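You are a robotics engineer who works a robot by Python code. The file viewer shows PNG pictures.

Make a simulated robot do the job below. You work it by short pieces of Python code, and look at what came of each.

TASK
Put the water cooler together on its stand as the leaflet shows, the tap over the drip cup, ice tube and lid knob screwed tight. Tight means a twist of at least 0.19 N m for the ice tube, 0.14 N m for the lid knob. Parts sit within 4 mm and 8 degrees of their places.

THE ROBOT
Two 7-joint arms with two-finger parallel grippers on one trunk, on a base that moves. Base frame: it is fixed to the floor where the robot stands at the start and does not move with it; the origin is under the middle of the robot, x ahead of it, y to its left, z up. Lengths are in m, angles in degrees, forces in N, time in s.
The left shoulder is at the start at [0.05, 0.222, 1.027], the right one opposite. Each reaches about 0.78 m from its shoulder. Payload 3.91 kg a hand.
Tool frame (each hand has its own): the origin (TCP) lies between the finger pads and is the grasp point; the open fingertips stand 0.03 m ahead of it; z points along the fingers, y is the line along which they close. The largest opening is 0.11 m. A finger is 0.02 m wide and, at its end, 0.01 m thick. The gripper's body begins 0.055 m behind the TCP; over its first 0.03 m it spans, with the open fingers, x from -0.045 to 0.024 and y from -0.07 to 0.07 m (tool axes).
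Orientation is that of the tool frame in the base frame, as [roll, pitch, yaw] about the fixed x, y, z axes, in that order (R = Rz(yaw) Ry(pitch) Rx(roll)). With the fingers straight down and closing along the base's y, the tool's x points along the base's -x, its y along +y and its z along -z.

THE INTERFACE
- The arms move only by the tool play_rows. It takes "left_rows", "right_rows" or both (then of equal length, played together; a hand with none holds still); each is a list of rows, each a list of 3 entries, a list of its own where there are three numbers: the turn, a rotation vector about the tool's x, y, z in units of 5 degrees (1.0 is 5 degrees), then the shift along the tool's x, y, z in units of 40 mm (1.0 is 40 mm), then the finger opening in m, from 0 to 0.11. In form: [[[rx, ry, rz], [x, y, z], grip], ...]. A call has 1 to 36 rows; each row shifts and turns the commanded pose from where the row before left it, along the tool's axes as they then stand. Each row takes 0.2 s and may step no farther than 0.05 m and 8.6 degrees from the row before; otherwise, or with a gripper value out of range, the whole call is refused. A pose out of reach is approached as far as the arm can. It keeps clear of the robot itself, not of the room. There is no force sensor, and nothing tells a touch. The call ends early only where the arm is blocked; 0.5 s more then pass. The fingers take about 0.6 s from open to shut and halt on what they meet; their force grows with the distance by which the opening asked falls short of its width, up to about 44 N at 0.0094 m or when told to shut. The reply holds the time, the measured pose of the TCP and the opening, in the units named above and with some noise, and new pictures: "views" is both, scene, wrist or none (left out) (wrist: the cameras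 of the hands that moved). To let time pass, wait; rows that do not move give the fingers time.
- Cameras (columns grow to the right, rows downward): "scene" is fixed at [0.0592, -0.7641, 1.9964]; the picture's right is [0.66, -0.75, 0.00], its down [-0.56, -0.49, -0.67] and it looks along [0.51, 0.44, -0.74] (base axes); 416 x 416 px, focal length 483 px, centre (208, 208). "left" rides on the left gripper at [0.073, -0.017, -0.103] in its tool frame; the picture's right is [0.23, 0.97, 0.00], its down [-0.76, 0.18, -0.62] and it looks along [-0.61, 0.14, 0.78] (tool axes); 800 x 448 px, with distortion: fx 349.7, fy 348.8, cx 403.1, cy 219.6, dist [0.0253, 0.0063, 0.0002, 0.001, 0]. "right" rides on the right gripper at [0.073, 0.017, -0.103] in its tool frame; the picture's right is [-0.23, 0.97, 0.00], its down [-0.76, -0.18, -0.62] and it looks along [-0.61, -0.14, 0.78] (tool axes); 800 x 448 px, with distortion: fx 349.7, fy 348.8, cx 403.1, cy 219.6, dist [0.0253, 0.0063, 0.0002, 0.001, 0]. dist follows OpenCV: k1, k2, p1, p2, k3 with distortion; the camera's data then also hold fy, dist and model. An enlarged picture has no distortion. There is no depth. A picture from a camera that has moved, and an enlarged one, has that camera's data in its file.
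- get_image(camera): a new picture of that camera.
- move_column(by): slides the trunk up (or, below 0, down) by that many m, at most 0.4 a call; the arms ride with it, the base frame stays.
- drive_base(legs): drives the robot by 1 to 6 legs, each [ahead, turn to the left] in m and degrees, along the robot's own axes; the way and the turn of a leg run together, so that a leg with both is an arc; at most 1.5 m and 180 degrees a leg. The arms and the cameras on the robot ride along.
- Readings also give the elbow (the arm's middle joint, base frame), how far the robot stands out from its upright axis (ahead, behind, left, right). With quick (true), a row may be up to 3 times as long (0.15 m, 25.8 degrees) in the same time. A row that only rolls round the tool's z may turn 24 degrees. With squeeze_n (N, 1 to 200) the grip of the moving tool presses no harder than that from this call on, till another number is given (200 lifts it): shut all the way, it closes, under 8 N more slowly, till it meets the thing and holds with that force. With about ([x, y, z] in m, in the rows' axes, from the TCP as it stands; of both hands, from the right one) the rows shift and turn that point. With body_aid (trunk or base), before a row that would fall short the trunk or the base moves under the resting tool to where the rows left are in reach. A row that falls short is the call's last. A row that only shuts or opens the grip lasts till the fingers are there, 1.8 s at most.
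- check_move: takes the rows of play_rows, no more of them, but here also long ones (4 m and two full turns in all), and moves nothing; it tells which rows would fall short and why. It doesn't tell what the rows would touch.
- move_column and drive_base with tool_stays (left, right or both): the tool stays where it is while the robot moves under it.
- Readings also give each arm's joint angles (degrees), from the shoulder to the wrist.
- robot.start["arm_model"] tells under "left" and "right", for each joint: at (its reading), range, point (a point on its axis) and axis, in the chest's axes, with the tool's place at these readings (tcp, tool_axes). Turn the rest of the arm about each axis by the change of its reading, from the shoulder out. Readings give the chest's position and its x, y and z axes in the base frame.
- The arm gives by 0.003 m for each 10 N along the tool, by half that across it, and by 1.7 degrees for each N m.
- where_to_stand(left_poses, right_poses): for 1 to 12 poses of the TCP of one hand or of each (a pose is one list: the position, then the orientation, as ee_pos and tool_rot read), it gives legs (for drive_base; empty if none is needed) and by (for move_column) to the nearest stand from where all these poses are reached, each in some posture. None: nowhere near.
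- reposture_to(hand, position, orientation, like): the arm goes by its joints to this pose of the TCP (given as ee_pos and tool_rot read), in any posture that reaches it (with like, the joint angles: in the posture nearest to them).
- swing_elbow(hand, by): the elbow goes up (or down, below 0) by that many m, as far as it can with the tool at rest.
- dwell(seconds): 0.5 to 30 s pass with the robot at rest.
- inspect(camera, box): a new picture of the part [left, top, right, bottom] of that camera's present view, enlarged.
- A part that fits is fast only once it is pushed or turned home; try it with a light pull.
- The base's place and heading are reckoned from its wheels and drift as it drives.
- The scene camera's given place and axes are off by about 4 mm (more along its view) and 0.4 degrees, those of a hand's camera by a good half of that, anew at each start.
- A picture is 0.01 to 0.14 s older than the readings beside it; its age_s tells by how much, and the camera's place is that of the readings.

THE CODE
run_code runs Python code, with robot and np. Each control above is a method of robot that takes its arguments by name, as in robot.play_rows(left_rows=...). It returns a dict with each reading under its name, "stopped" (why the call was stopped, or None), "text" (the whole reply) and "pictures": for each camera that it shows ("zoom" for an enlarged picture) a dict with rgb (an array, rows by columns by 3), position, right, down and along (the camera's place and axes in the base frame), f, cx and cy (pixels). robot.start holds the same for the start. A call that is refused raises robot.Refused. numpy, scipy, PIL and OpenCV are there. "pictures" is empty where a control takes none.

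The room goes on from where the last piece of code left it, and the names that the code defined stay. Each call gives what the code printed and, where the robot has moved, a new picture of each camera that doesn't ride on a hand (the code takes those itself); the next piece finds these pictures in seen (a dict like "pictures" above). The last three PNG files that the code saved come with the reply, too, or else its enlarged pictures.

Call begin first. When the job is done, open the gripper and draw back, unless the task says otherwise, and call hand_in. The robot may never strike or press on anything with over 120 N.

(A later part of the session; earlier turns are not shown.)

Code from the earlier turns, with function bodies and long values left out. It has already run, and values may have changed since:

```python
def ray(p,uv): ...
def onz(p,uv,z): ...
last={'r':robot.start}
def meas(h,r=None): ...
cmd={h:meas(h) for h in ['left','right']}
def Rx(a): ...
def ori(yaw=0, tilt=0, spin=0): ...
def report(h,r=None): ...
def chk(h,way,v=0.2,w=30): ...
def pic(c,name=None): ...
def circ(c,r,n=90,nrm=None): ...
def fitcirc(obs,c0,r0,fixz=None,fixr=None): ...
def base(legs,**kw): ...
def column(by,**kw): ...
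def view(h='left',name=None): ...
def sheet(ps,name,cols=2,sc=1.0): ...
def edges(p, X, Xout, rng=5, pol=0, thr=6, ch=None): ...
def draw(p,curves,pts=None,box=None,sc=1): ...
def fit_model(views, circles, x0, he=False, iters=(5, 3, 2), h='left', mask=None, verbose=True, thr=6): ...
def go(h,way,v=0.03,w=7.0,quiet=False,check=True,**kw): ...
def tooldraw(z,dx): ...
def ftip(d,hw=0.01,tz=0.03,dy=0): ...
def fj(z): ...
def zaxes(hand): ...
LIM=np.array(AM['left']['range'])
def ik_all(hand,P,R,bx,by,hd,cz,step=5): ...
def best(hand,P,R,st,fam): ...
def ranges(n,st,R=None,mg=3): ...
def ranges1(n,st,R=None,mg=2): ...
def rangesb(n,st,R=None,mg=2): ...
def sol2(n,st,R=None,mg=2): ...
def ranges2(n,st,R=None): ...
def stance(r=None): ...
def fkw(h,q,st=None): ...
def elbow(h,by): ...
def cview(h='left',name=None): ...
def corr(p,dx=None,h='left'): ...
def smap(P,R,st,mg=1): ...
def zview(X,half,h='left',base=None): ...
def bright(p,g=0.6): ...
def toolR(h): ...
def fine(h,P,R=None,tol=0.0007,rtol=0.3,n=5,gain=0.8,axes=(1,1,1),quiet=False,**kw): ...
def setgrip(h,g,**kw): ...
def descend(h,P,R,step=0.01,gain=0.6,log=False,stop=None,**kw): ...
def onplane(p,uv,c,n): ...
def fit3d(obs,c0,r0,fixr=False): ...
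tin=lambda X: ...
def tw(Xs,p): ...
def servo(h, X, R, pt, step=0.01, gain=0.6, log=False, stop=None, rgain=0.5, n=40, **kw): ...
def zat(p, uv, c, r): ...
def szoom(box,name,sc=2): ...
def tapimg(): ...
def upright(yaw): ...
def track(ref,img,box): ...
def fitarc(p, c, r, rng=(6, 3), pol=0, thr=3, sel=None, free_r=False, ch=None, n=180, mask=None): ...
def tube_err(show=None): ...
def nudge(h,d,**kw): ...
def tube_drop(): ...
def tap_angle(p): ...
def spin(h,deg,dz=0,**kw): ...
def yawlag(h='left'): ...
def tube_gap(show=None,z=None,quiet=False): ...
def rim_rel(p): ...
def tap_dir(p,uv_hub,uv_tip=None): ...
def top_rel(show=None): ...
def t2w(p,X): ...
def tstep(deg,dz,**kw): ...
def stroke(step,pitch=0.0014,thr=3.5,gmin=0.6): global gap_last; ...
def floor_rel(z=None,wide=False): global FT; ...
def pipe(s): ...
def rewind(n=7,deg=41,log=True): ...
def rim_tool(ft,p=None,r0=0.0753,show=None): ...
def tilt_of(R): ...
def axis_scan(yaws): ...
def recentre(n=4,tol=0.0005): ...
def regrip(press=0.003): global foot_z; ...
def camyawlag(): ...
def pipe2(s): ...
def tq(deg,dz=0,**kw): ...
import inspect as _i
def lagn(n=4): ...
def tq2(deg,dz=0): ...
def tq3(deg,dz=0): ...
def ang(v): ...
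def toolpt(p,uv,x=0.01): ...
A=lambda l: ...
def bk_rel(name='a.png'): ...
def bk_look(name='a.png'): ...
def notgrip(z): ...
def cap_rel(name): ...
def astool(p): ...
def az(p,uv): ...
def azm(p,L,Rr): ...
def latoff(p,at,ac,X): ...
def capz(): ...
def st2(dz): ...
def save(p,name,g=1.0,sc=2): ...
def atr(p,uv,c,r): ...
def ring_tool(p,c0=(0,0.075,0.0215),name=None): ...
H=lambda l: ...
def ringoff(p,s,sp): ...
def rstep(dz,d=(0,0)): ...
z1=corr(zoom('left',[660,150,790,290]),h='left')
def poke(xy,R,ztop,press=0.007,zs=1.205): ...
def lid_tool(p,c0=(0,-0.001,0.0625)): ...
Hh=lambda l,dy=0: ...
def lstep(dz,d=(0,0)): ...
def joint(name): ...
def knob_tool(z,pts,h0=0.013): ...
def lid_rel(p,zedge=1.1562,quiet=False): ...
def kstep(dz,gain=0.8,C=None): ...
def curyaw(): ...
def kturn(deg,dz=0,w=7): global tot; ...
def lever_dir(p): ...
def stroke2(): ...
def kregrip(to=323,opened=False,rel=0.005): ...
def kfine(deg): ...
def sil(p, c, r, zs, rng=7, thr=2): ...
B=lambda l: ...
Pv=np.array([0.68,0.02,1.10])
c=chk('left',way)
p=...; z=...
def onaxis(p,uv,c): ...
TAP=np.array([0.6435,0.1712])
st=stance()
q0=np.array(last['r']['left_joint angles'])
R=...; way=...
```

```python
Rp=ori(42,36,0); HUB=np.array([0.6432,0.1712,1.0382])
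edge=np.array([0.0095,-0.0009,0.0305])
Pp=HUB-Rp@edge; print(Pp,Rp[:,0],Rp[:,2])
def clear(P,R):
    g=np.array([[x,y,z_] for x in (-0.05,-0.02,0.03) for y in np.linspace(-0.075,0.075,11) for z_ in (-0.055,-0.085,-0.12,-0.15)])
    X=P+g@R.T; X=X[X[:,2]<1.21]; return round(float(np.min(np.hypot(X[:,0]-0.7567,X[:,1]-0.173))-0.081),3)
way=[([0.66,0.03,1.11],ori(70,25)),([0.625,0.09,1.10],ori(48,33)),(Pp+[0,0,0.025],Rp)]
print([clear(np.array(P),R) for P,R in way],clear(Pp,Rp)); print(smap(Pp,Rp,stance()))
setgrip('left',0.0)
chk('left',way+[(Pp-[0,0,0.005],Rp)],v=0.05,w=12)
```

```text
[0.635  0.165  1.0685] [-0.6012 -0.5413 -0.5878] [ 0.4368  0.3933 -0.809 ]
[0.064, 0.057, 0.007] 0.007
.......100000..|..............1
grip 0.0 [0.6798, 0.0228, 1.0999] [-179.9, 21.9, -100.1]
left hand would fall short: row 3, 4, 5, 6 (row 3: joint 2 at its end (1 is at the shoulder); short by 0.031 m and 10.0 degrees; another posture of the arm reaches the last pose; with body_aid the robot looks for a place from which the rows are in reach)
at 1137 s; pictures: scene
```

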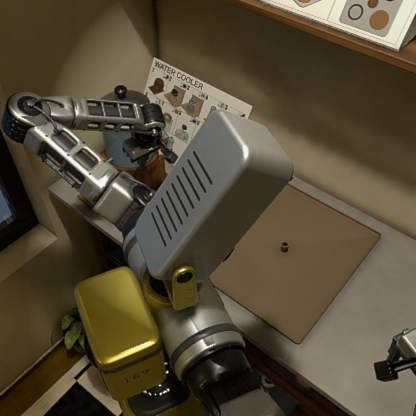

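```python
st=stance()
for hd in (-14,-8,-2):
  for yaw,tl,spn in ((25,30,0),(25,36,0),(35,40,0),(10,30,0),(20,36,180),(20,40,90)):
    R=ori(yaw,tl,spn); e=edge*[1 if spn==0 else -1,1,1] if spn!=90 else np.array([0,0.01,0.03]); P=HUB-R@e
    o=ik_all('left',P,R,st[0],st[1],hd,st[3],step=4); o=o[(o[:,5]>0)&(o[:,0]<125)&(o[:,0]>-80)&(o[:,1]>90)]
    b=o[np.argmax(o[:,7])]
    print(hd,yaw,tl,spn,'clear',clear(P,R),np.round(b[:9],0),np.round(b[9:],2))
```

```text
-14 25 30 0 clear 0.014 [  95.  141.  -90.  118. -100.   66. -163.    6.   95.] [0.27 0.06 1.21]
-14 25 36 0 clear 0.025 [  65.  145.  -90.  121.  -93.   33. -158.    2.   65.] [0.27 0.04 1.33]
-14 35 40 0 clear 0.022 [  55.  145.  -90.  126. -118.   26. -122.    2.   55.] [0.29 0.04 1.37]
-14 10 30 0 clear 0.022 [ 95. 141. -90. 112. -90.  65. 174.   6.  95.] [0.27 0.06 1.21]
-14 20 36 180 clear 0.045 [ 60. 145. -90. 119. -82.  28.   9.   2.  60.] [0.28 0.04 1.35]
-14 20 40 90 clear 0.032 [-16. 144. -90. 122.  99.  47. -52.   3. -16.] [ 0.54 -0.02  1.45]
-8 25 30 0 clear 0.014 [  92.  131.  -90.  118. -101.   63. -158.   16.   92.] [0.27 0.08 1.23]
-8 25 36 0 clear 0.025 [  82.  135.  -90.  121. -103.   49. -155.   12.   82.] [0.25 0.07 1.26]
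-8 35 40 0 clear 0.022 [  75.  136.  -89.  127. -117.   45. -131.   11.   76.] [0.25 0.07 1.28]
-8 10 30 0 clear 0.022 [ 93. 132. -90. 113. -90.  62. 179.  15.  92.] [0.26 0.08 1.22]
-8 20 36 180 clear 0.045 [ 81. 136. -90. 120. -97.  47.  16.  11.  81.] [0.25 0.07 1.26]
-8 20 40 90 clear 0.032 [ 58. 140. -90. 123. -97.  20. 112.   7.  58.] [0.26 0.05 1.35]
-2 25 30 0 clear 0.014 [  92.  121.  -90.  117. -103.   64. -154.   26.   91.] [0.26 0.1  1.23]
-2 25 36 0 clear 0.025 [  86.  125.  -90.  121. -106.   54. -151.   22.   87.] [0.25 0.09 1.24]
-2 35 40 0 clear 0.022 [ 119.  128. -108.  126. -124.   72. -144.   18.  108.] [0.25 0.08 1.14]
-2 10 30 0 clear 0.022 [  94.  122.  -91.  112.  -92.   62. -177.   25.   93.] [0.26 0.1  1.22]
-2 20 36 180 clear 0.045 [  85.  125.  -90.  119. -101.   51.   21.   22.   86.] [0.24 0.09 1.24]
-2 20 40 90 clear 0.032 [  74.  130.  -90.  123. -104.   36.  115.   17.   75.] [0.23 0.08 1.28]
at 1137 s; pictures: none, as the robot has not moved
```

```python
go('left',[([0.70,-0.06,1.12],ori(80,10))],v=0.02,w=6)
r=base([[0,14.5]]); report('left')
Rp=ori(33,38,0); Pp=HUB-Rp@edge
way=[([0.615,0.06,1.11],ori(55,28)),([0.60,0.12,1.10],Rp),(Pp+[-0.004,-0.003,0.022],Rp)]
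print([clear(np.array(P),R) for P,R in [cmd['left']]+way],clear(Pp,Rp))
c=chk('left',way+[(Pp-[0,0,0.006],Rp)],v=0.05,w=12)
```

```text
left pos [ 0.6987 -0.0571  1.1204] rot [180.0, 10.1, -100.1] dP(mm) [-1.3  2.9  0.4] dR [ 0.1  -0.02 -0.1 ] w 0.0 q [46.4, 130.1, -46.9, 134.4, -75.4, 81.0, -62.9] elb [0.4519, 0.0549, 1.3638] chest [0.3322, -0.3919, 1.2314] t 1138.5
None [0.3337, -0.3892, -9.1] [0.3321, -0.3917, 1.2314] 1140.0 [0.368, 0.293, 0.527, 0.558]
left pos [0.6043 0.0227 1.1188] rot [180.0, 10.1, -85.8] dP(mm) [0. 0. 0.] dR [0. 0. 0.] w 0.0 q [46.5, 130.2, -47.2, 134.4, -75.4, 80.9, -63.0] elb [0.3375, 0.0731, 1.3657] chest [0.3321, -0.3917, 1.2314] t 1140.0
[0.052, 0.075, 0.074, 0.026] 0.021
every row is in reach
at 1140 s; pictures: scene
```

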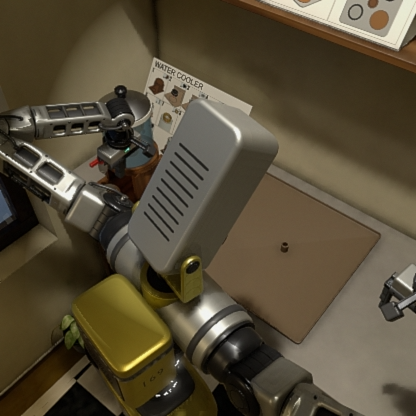

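```python
go('left',way[:2],v=0.015,w=5)
go('left',way[2:],v=0.008,w=5)
z=zview(HUB-[0,0,0.005],0.035); save(z,'a.png',0.6); save(z['full'],'b.png',0.7,1); print(t2w(z,edge),z['position'])
```

```text
left pos [0.5987 0.12   1.0988] rot [-179.9, 38.0, -146.9] dP(mm) [-1.3  0.  -1.2] dR [-0.07 -0.04  0.04] w 0.0 q [86.3, 146.7, -85.0, 136.8, -108.5, 58.5, -140.9] elb [0.2137, 0.0336, 1.2483] chest [0.3321, -0.392, 1.2314] t 1143.5
left pos [0.6278 0.1614 1.0889] rot [-179.8, 37.9, -146.9] dP(mm) [-1.4 -1.4 -1.2] dR [-0.19 -0.   -0.02] w 0.0 q [86.7, 139.1, -87.9, 126.2, -109.2, 56.2, -143.7] elb [0.2427, 0.0606, 1.2457] chest [0.333, -0.3912, 1.233] t 1145.2
[[0.6374 0.1677 1.0602]] [0.5353 0.0804 1.1233]
at 1146 s; pictures: scene, a.png, b.png
```

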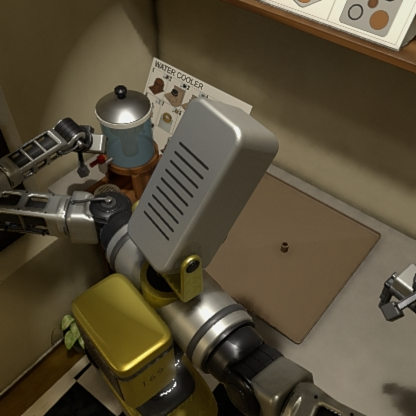

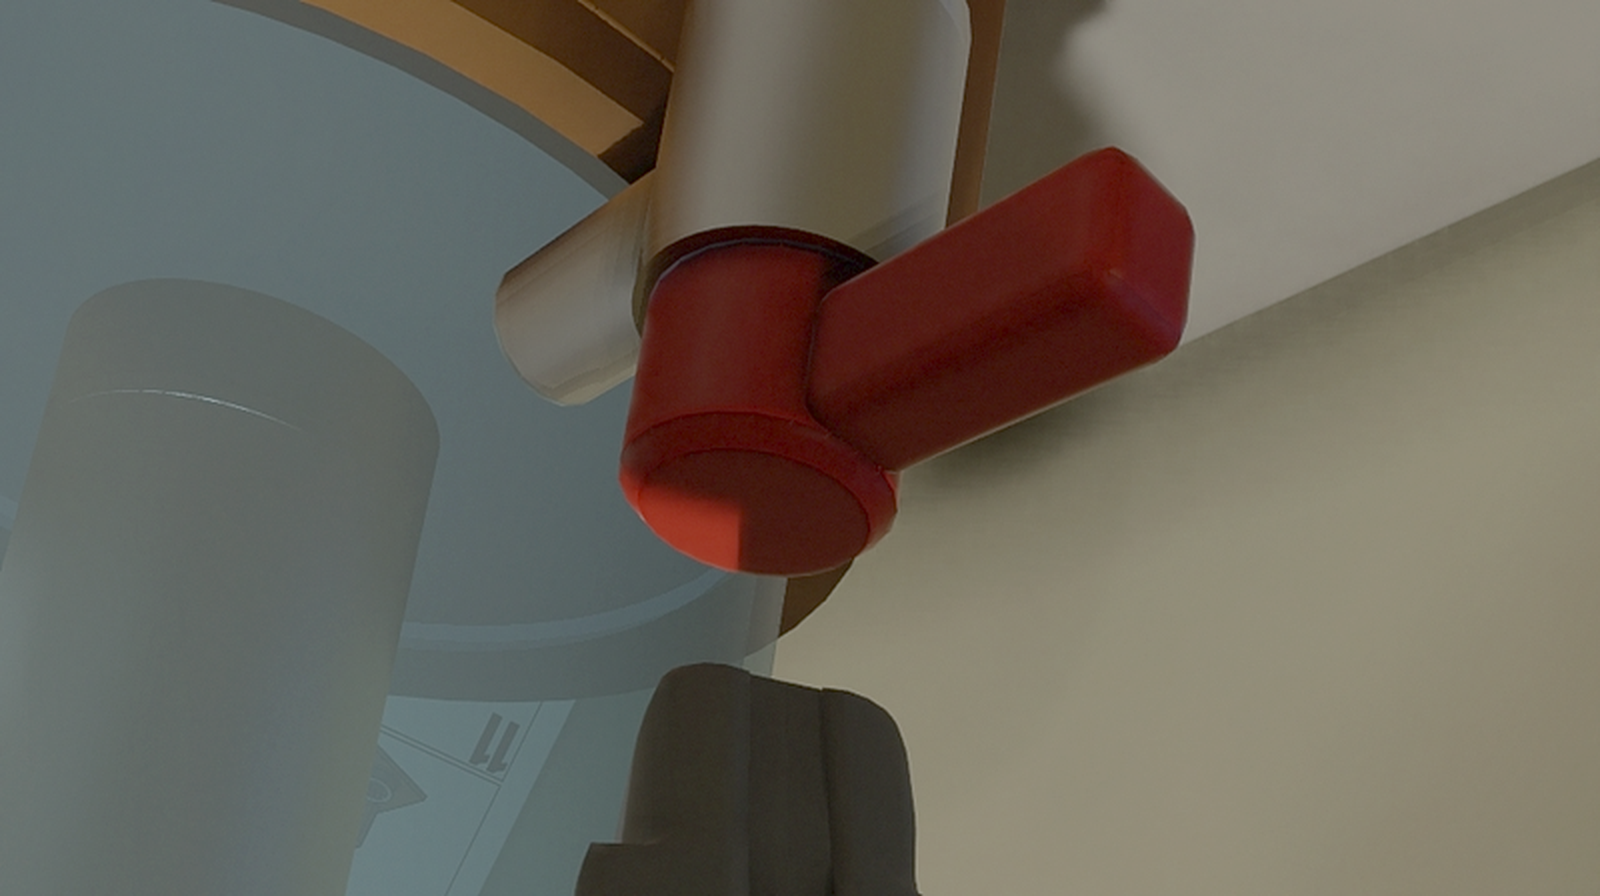

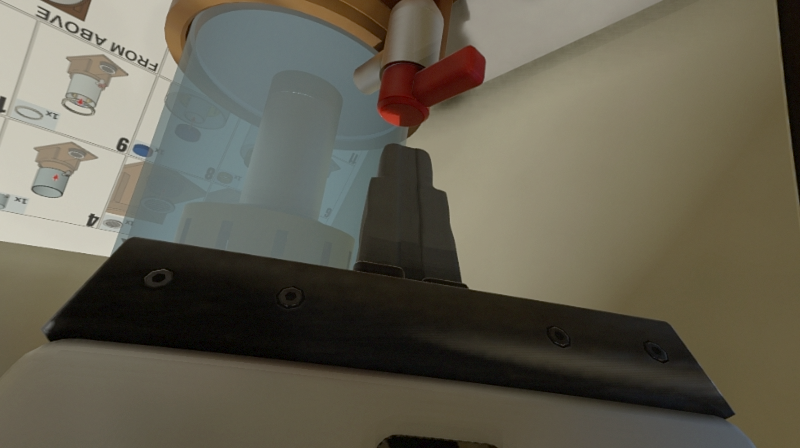

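```python
print(report() if callable(report) else None)
import inspect as _i
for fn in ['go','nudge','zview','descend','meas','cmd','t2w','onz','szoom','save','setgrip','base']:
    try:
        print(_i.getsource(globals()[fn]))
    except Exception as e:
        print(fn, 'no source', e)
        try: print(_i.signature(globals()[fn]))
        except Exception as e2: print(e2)
print(HUB, Pp, Rp, edge)
```

```text
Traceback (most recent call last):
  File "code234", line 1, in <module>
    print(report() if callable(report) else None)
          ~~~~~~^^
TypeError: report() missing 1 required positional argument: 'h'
at 1146 s; pictures: none, as the robot has not moved
```

```python
import inspect as _i
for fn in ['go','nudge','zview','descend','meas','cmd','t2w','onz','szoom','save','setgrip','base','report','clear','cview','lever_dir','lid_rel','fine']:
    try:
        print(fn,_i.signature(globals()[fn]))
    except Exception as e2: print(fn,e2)
print(HUB, Pp, Rp, edge)
print(report('left'))
```

```text
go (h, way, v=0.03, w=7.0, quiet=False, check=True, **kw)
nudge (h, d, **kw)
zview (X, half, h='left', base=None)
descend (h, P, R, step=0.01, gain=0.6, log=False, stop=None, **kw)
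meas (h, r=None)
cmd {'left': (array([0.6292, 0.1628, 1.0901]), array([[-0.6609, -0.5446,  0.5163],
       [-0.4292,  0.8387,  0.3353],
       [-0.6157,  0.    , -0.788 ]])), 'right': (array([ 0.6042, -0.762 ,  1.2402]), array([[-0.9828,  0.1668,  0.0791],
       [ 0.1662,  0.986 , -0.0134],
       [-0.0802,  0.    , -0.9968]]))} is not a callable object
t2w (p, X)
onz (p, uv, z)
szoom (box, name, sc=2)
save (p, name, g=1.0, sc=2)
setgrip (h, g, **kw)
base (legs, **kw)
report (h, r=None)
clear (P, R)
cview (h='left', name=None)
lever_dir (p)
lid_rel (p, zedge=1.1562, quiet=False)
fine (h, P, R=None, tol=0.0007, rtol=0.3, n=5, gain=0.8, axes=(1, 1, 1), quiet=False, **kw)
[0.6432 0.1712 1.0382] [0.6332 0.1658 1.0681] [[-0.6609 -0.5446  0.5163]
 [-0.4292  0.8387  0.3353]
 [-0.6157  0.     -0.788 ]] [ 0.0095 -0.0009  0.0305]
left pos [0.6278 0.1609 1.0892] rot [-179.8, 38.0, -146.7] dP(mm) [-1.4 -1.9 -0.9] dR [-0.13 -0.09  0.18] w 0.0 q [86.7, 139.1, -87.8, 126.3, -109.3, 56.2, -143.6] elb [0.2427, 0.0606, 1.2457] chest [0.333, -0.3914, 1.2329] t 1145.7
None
at 1146 s; pictures: none, as the robot has not moved
```

```python
z=zview(HUB-np.array([0,0,0.005]),0.035)
save(z,'h0.png',0.7)
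print({k:(np.round(v,4) if k!='rgb' else v.shape) for k,v in z.items() if k in('rgb','position','f','cx','cy')})
P,R=meas('left')[:2]
E=P+R@edge
print('edge',E, 'hub',HUB)
p=cview('left','h1.png')
```

```text
{'position': array([0.5353, 0.0804, 1.1233]), 'f': np.float64(928.2), 'cx': np.float64(379.2), 'cy': np.float64(534.5), 'rgb': (448, 800, 3)}
edge [0.6377 0.1663 1.0593] hub [0.6432 0.1712 1.0382]
at 1147 s; pictures: scene, h0.png, h1.png
```

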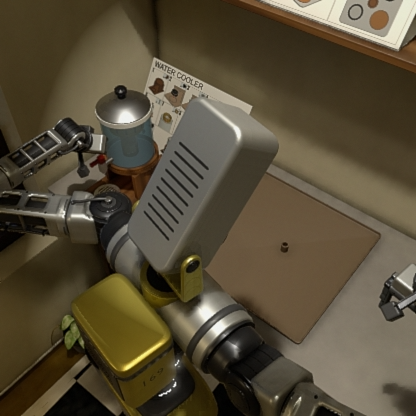

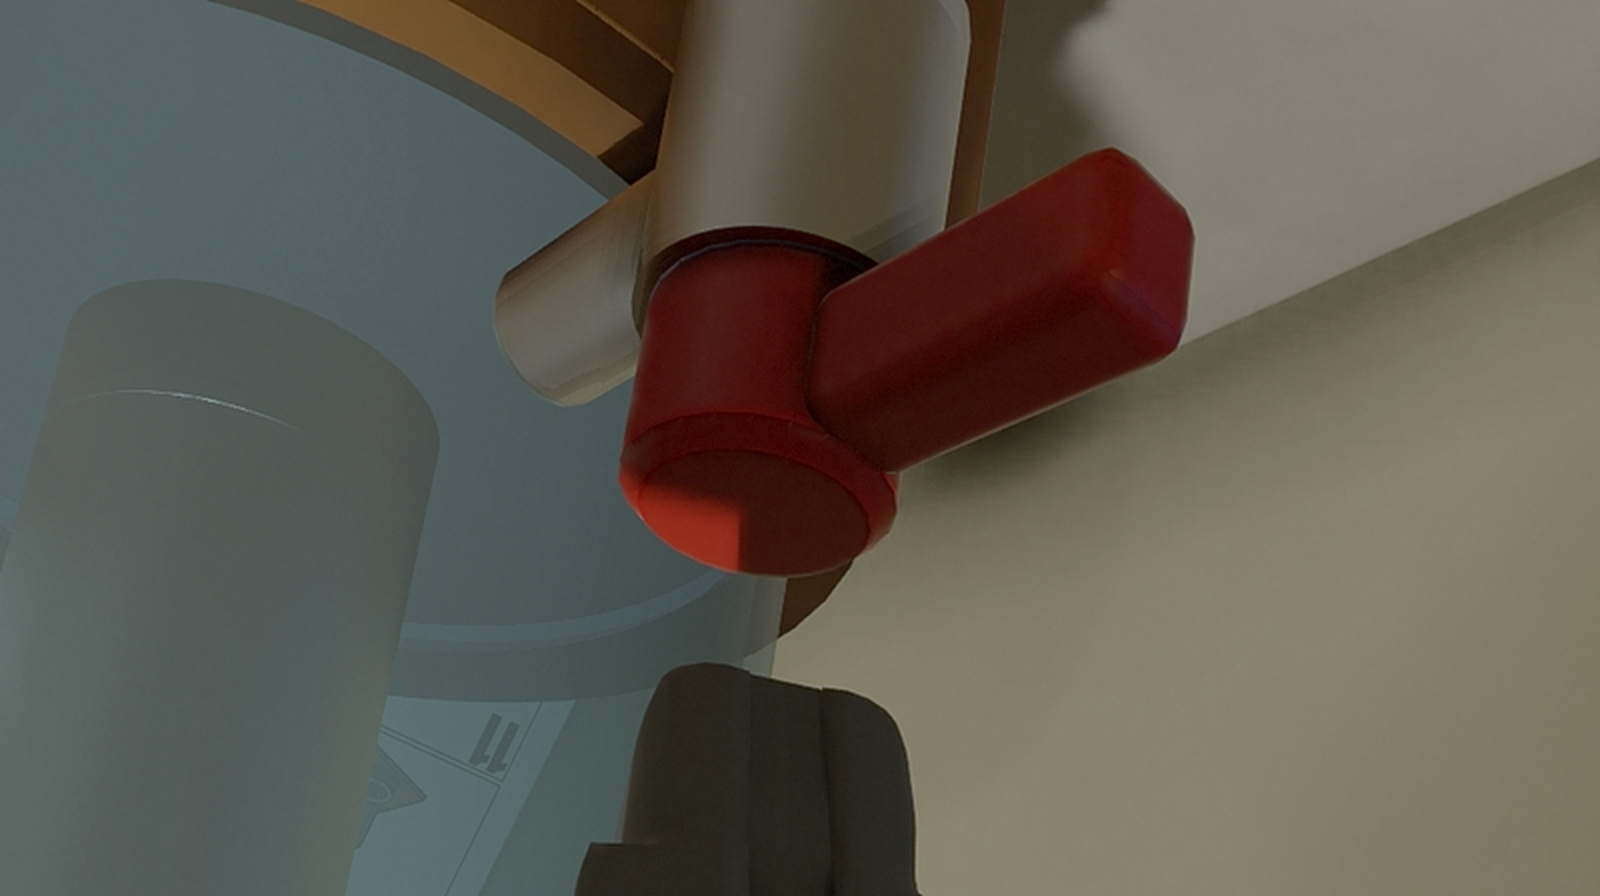

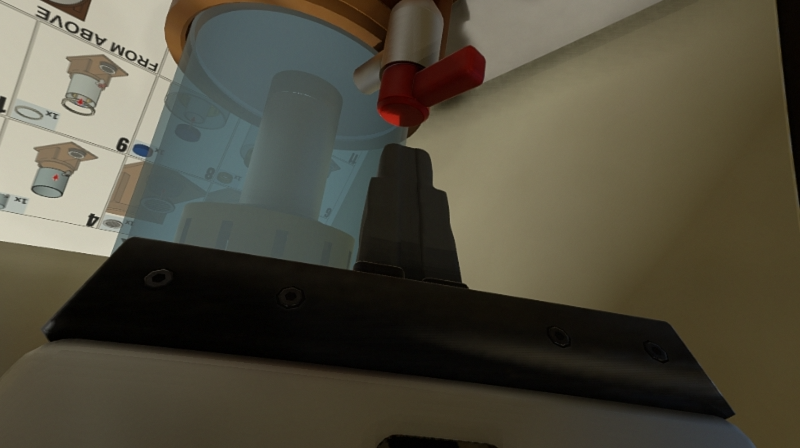

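```python
hc=onz(z,A([752,511]),1.038); ew=t2w(z,edge)
print('hub',hc,'edge',ew,'d',hc-ew)
d=hc-ew
P0,R0=cmd['left']
tgt=P0+np.array([d[0],d[1],0])
print(clear(tgt,R0), clear(tgt+[0,0,-0.027],R0))
go('left',[(tgt+[0,0,-0.008],R0),(tgt+[0,0,d[2]+0.004],R0)],v=0.01)
report('left')
z1=zview(hc-np.array([0,0,0.005]),0.035); save(z1,'h2.png',0.7)
print(t2w(z1,edge))
```

```text
hub [0.6482 0.1708 1.038 ] edge [[0.6374 0.1677 1.0602]] d [[ 0.0108  0.003  -0.0222]]
Traceback (most recent call last):
  File "code237", line 5, in <module>
    tgt=P0+np.array([d[0],d[1],0])
                          ~^^^
IndexError: index 1 is out of bounds for axis 0 with size 1
at 1147 s; pictures: none, as the robot has not moved
```

```python
hc=np.ravel(hc); ew=np.ravel(ew); d=hc-ew
P0,R0=cmd['left']
tgt=P0+np.array([d[0]-0.002,d[1]-0.0015,0])
print(clear(tgt,R0), clear(tgt+np.array([0,0,-0.027]),R0))
go('left',[(P0+np.array([0.004,0.001,-0.007]),R0),(tgt+np.array([0,0,d[2]+0.007]),R0)],v=0.01)
report('left')
z1=zview(hc-np.array([0,0,0.005]),0.035); save(z1,'h2.png',0.7)
print(t2w(z1,edge), z1['position'])
```

```text
0.018 0.018
left pos [0.6384 0.1625 1.0753] rot [-179.7, 37.9, -146.7] dP(mm) [ 0.3 -1.8  0.4] dR [-0.25 -0.05  0.12] w 0.0 q [86.7, 136.8, -90.8, 125.0, -112.3, 54.4, -141.3] elb [0.2535, 0.0666, 1.2419] chest [0.3331, -0.3913, 1.2329] t 1147.5
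left pos [0.6384 0.1625 1.0753] rot [-179.7, 37.9, -146.7] dP(mm) [ 0.3 -1.8  0.4] dR [-0.25 -0.05  0.12] w 0.0 q [86.7, 136.8, -90.8, 125.0, -112.3, 54.4, -141.3] elb [0.2535, 0.0666, 1.2419] chest [0.3331, -0.3913, 1.2329] t 1147.5
[[0.6483 0.1686 1.0463]] [0.546  0.0815 1.1094]
at 1148 s; pictures: scene, h2.png
```

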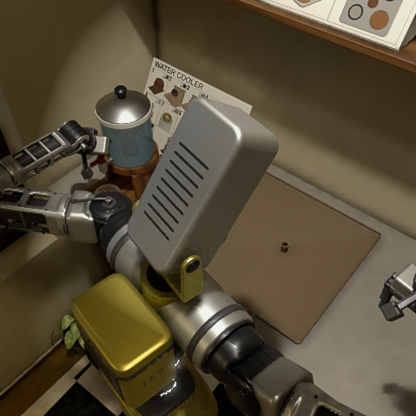

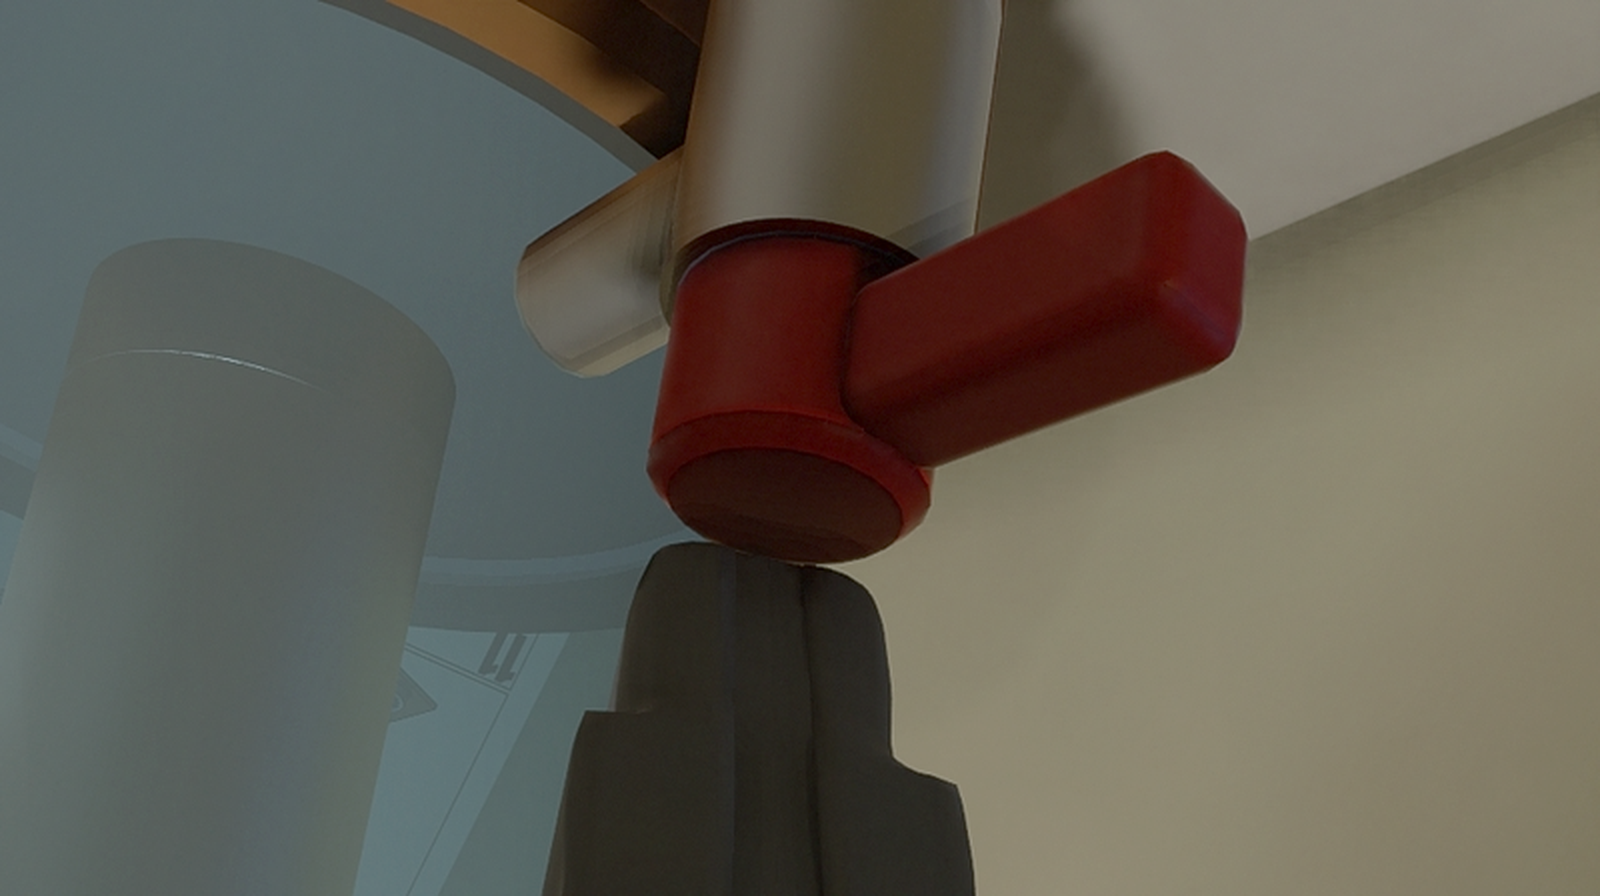

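```python
h1=np.ravel(onz(z1,A([785,504]),1.038)); e1=np.ravel(t2w(z1,edge)); print(h1,e1,h1-e1)
from PIL import Image
def crop(zz,X,half=0.02):
    # crop around world point X
    d=X-zz['position']; u=zz['cx']+zz['f']*(d@zz['right'])/(d@zz['along']); v=zz['cy']+zz['f']*(d@zz['down'])/(d@zz['along'])
    return u,v
frames=[]
def step(dv):
    nudge('left',np.array(dv))
    ms=[]
    zz=zview(h1-np.array([0,0,0.005]),0.035)
    P,R=meas('left')[:2]
    print('cmd',np.round(cmd['left'][0],4),'meas',np.round(P,4),'dP',np.round((P-cmd['left'][0])*1000,1),'hub-edge',flush=True)
    frames.append(zz); return zz
zz=step([0.0,0.001,-0.004]); 
zz=step([0,0,-0.002]); save(zz,'h3.png',0.7)
zz=step([0,0,-0.002]); save(zz,'h4.png',0.7)
```

```text
[0.6494 0.1709 1.038 ] [0.6483 0.1686 1.0463] [ 0.0011  0.0022 -0.0083]
cmd [0.6381 0.1653 1.0709] meas [0.6367 0.1658 1.0713] dP [-1.4  0.5  0.4] hub-edge
cmd [0.6381 0.1653 1.0689] meas [0.6366 0.1657 1.0711] dP [-1.5  0.4  2.2] hub-edge
cmd [0.6381 0.1653 1.0669] meas [0.6364 0.1657 1.071 ] dP [-1.7  0.4  4.1] hub-edge
at 1151 s; pictures: scene, h3.png, h4.png
```

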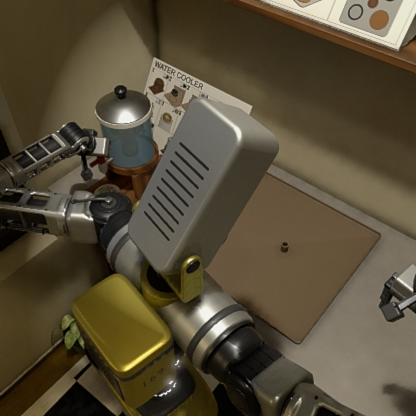

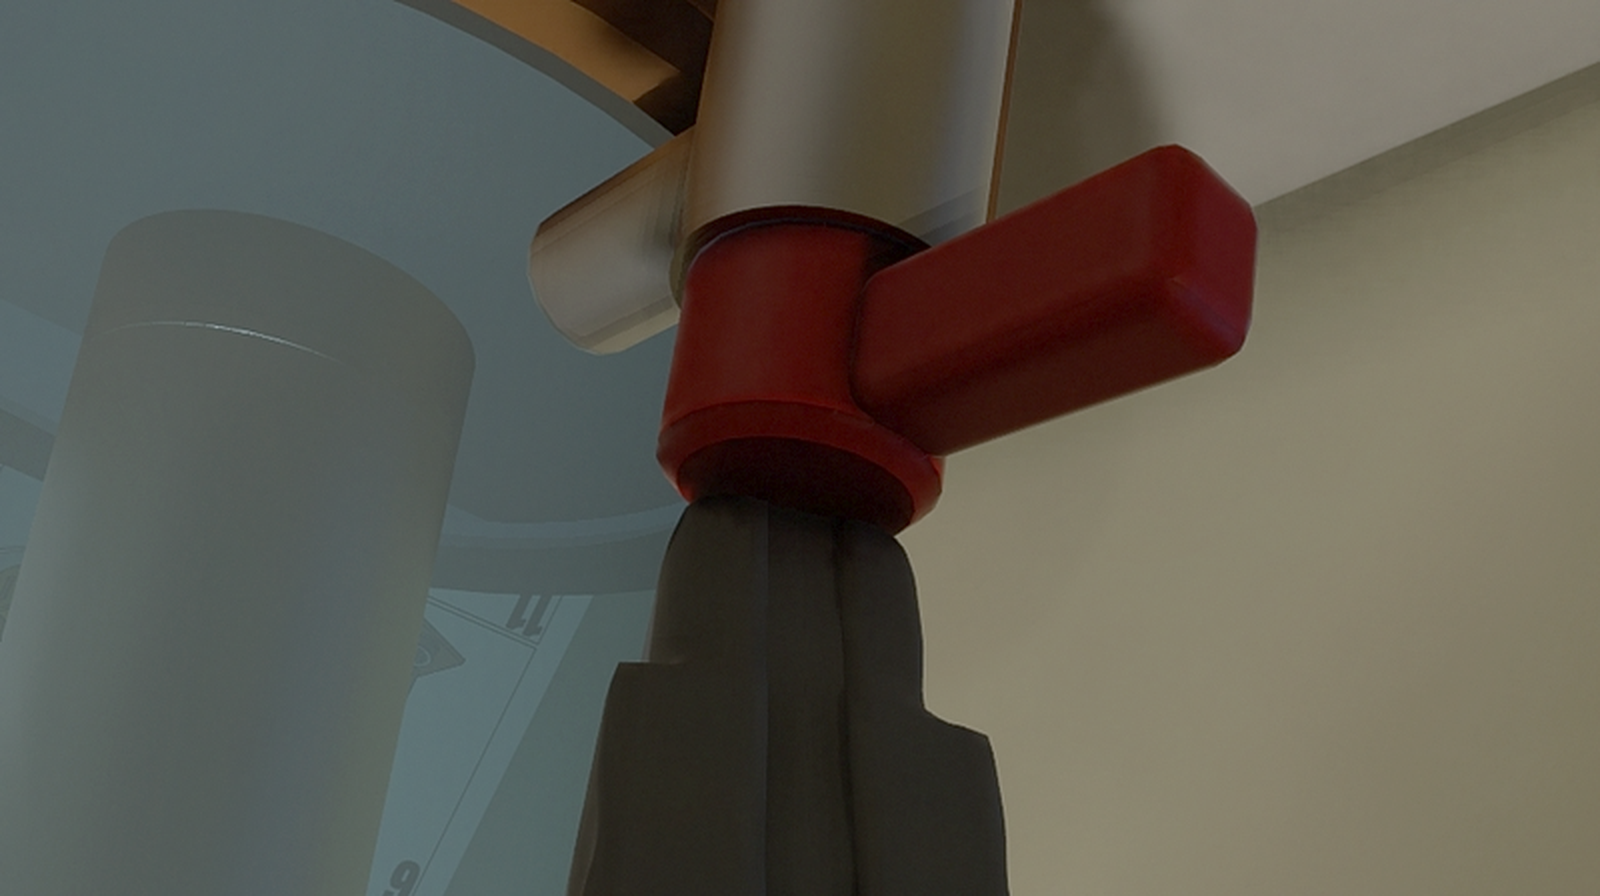

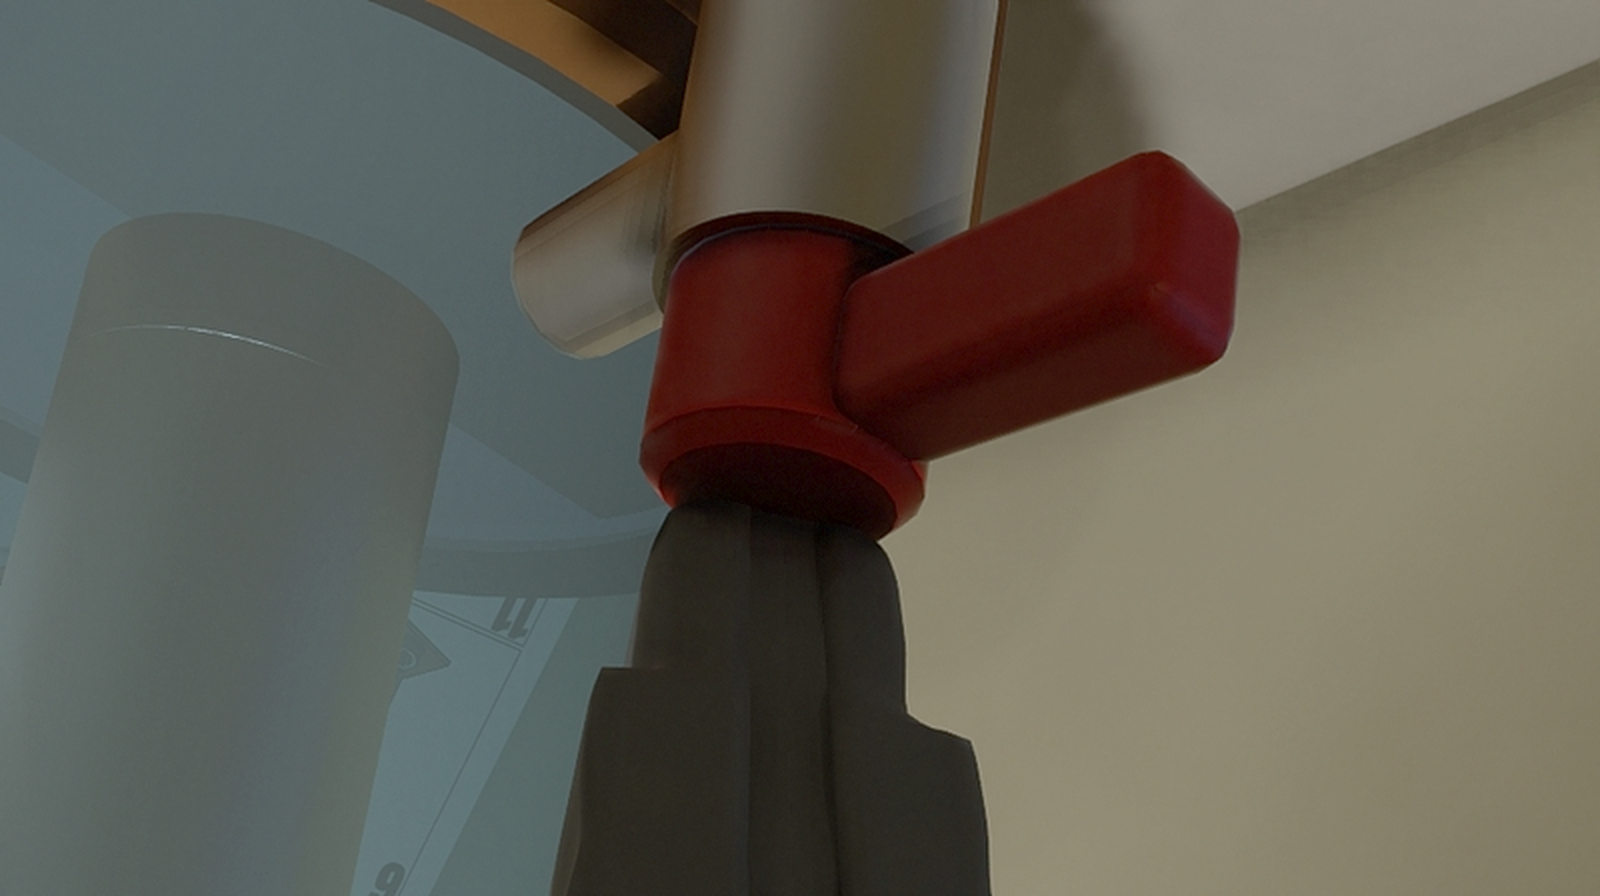

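```python
zz=step([0,0,-0.0015]); save(zz,'h5.png',0.7)
zz=step([0,0,0.004]); 
zz=step([0,0,0.004]); 
zz=step([0,-0.001,0.0015]); save(zz,'h6.png',0.7)
z2=zz
```

```text
cmd [0.6381 0.1653 1.0654] meas [0.6364 0.1657 1.0709] dP [-1.7  0.4  5.5] hub-edge
cmd [0.6381 0.1653 1.0694] meas [0.6365 0.1658 1.0711] dP [-1.6  0.5  1.7] hub-edge
cmd [0.6381 0.1653 1.0734] meas [0.6373 0.1644 1.0732] dP [-0.8 -0.9 -0.2] hub-edge
cmd [0.6381 0.1643 1.0749] meas [0.6378 0.1636 1.0742] dP [-0.3 -0.7 -0.7] hub-edge
at 1155 s; pictures: scene, h5.png, h6.png
```

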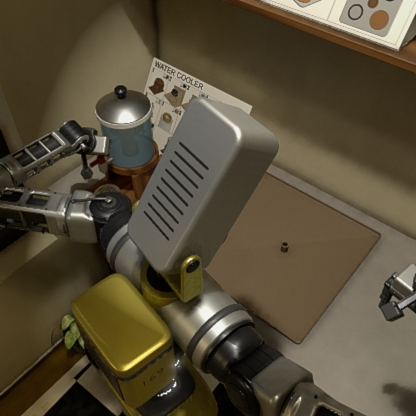

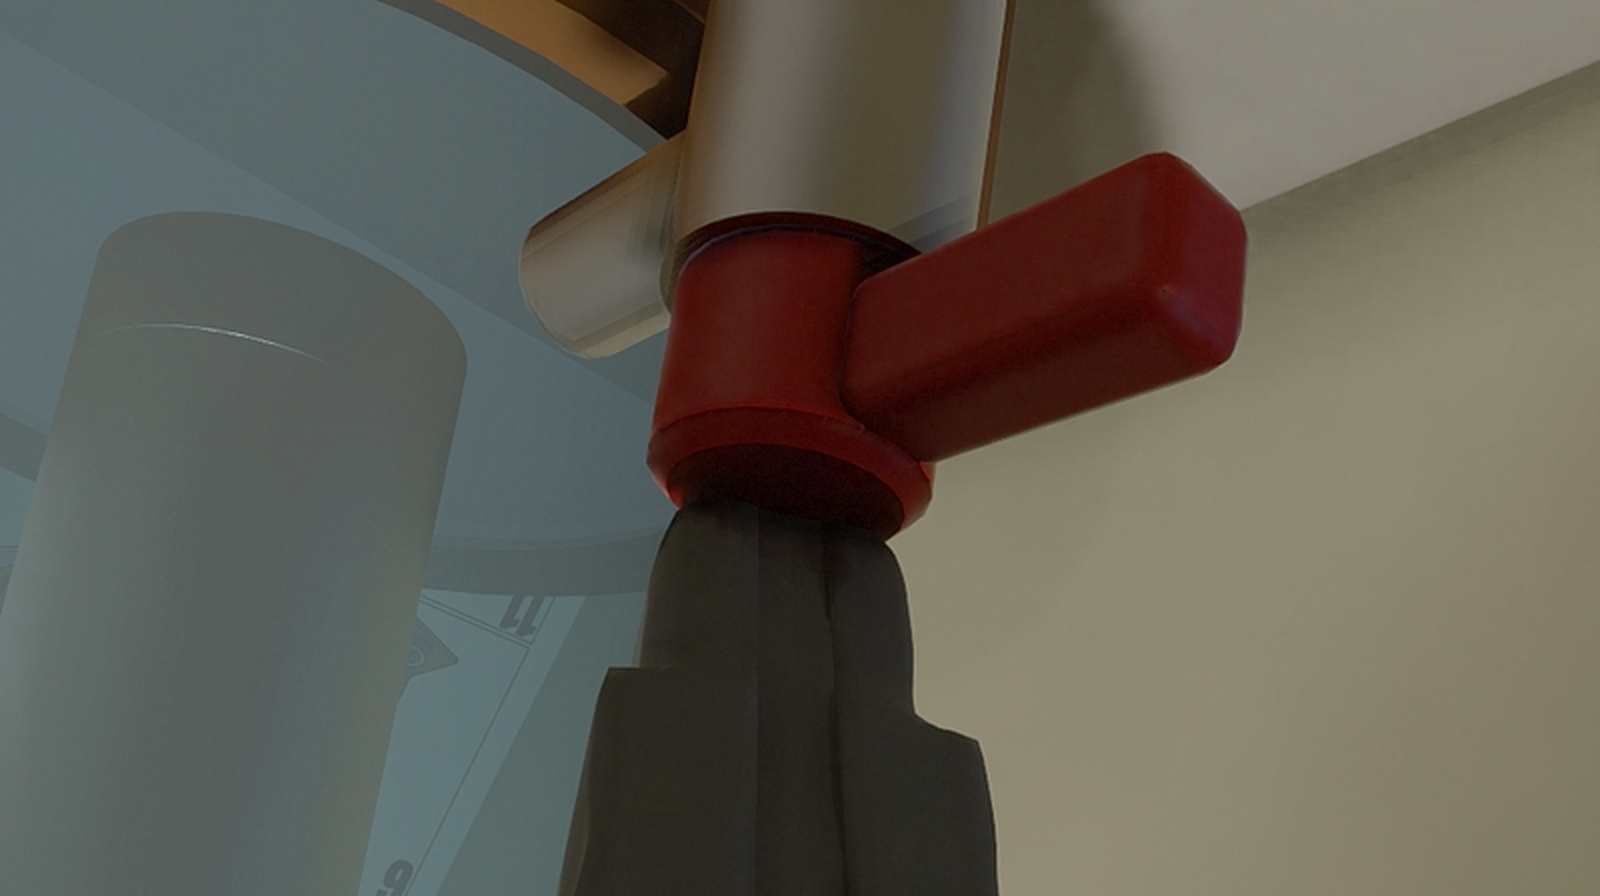

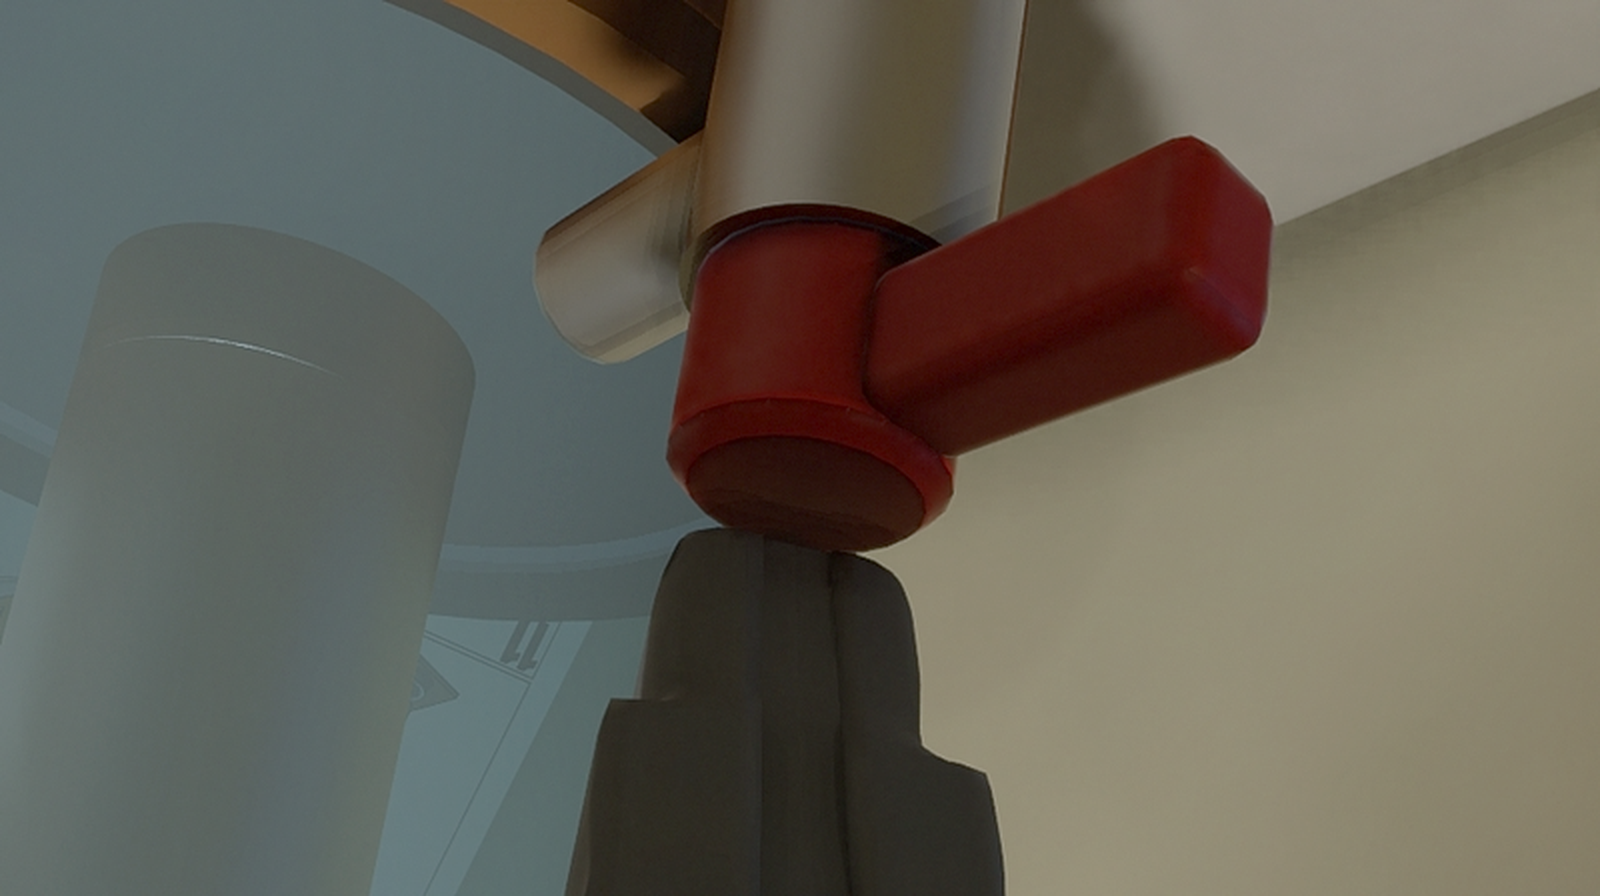

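```python
way=[(np.array([0.633,0.162,1.083]),Rp),(np.array([0.6292,0.1608,1.090]),Rp),(np.array([0.60,0.12,1.10]),Rp)]
for P,R in way: print(clear(P,R))
go('left',way,v=0.015)
way=[(np.array([0.615,0.06,1.11]),ori(55,28)),(np.array([0.604,0.023,1.12]),ori(94,10))]
for P,R in way: print(clear(P,R))
p=cview('left','r0.png')
szoom([65,80,200,215],'a.png',2)
```

```text
0.023
0.027
0.074
left pos [0.5987 0.1185 1.1004] rot [-179.9, 37.9, -146.7] dP(mm) [-1.3 -1.5  0.4] dR [-0.12  0.04  0.24] w 0.0 q [86.9, 146.8, -83.0, 137.3, -107.0, 60.5, -141.0] elb [0.2125, 0.0336, 1.2414] chest [0.3323, -0.3916, 1.2248] t 1156.3
0.075
0.052
at 1157 s; pictures: scene, r0.png, a.png
```

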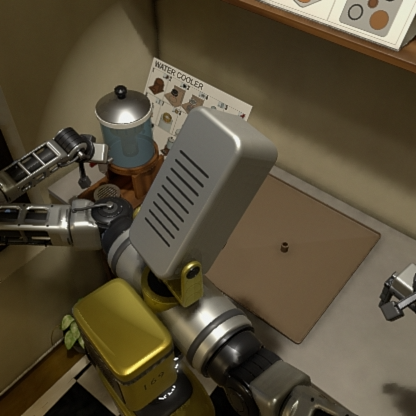

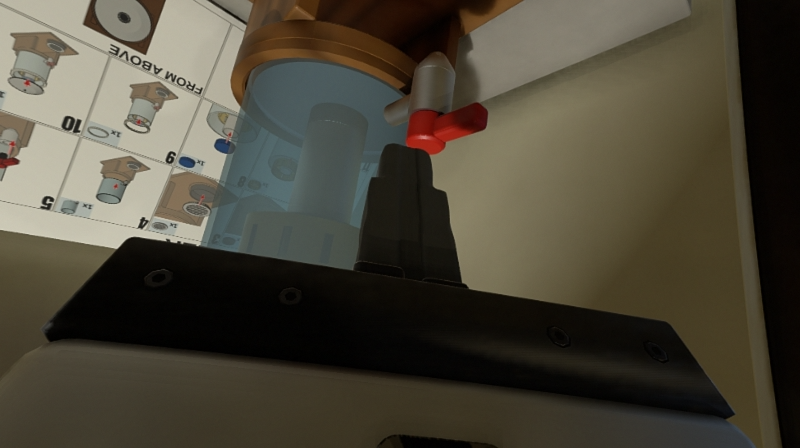

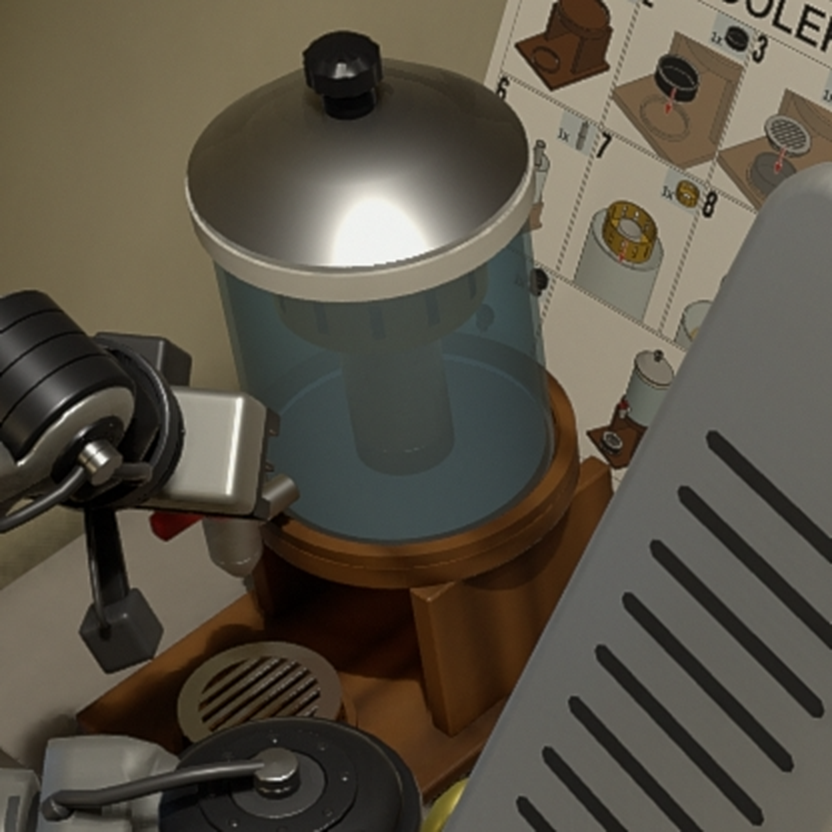

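```python
go('left',way,v=0.025,w=6)
p=cview('left','r1.png')
try:
    print('lever',lever_dir(p))
except Exception as e: print('lever',e)
szoom([65,80,200,215],'a.png',2)
```

```text
left pos [0.6028 0.0226 1.1204] rot [180.0, 9.9, -85.8] dP(mm) [-1.2 -0.4  0.4] dR [-0.1  -0.01  0.2 ] w 0.0 q [71.5, 119.6, -58.2, 134.2, -81.3, 99.7, -59.8] elb [0.3394, 0.1037, 1.2784] chest [0.3328, -0.3911, 1.2266] t 1159.8
lever None
at 1160 s; pictures: scene, r1.png, a.png
```

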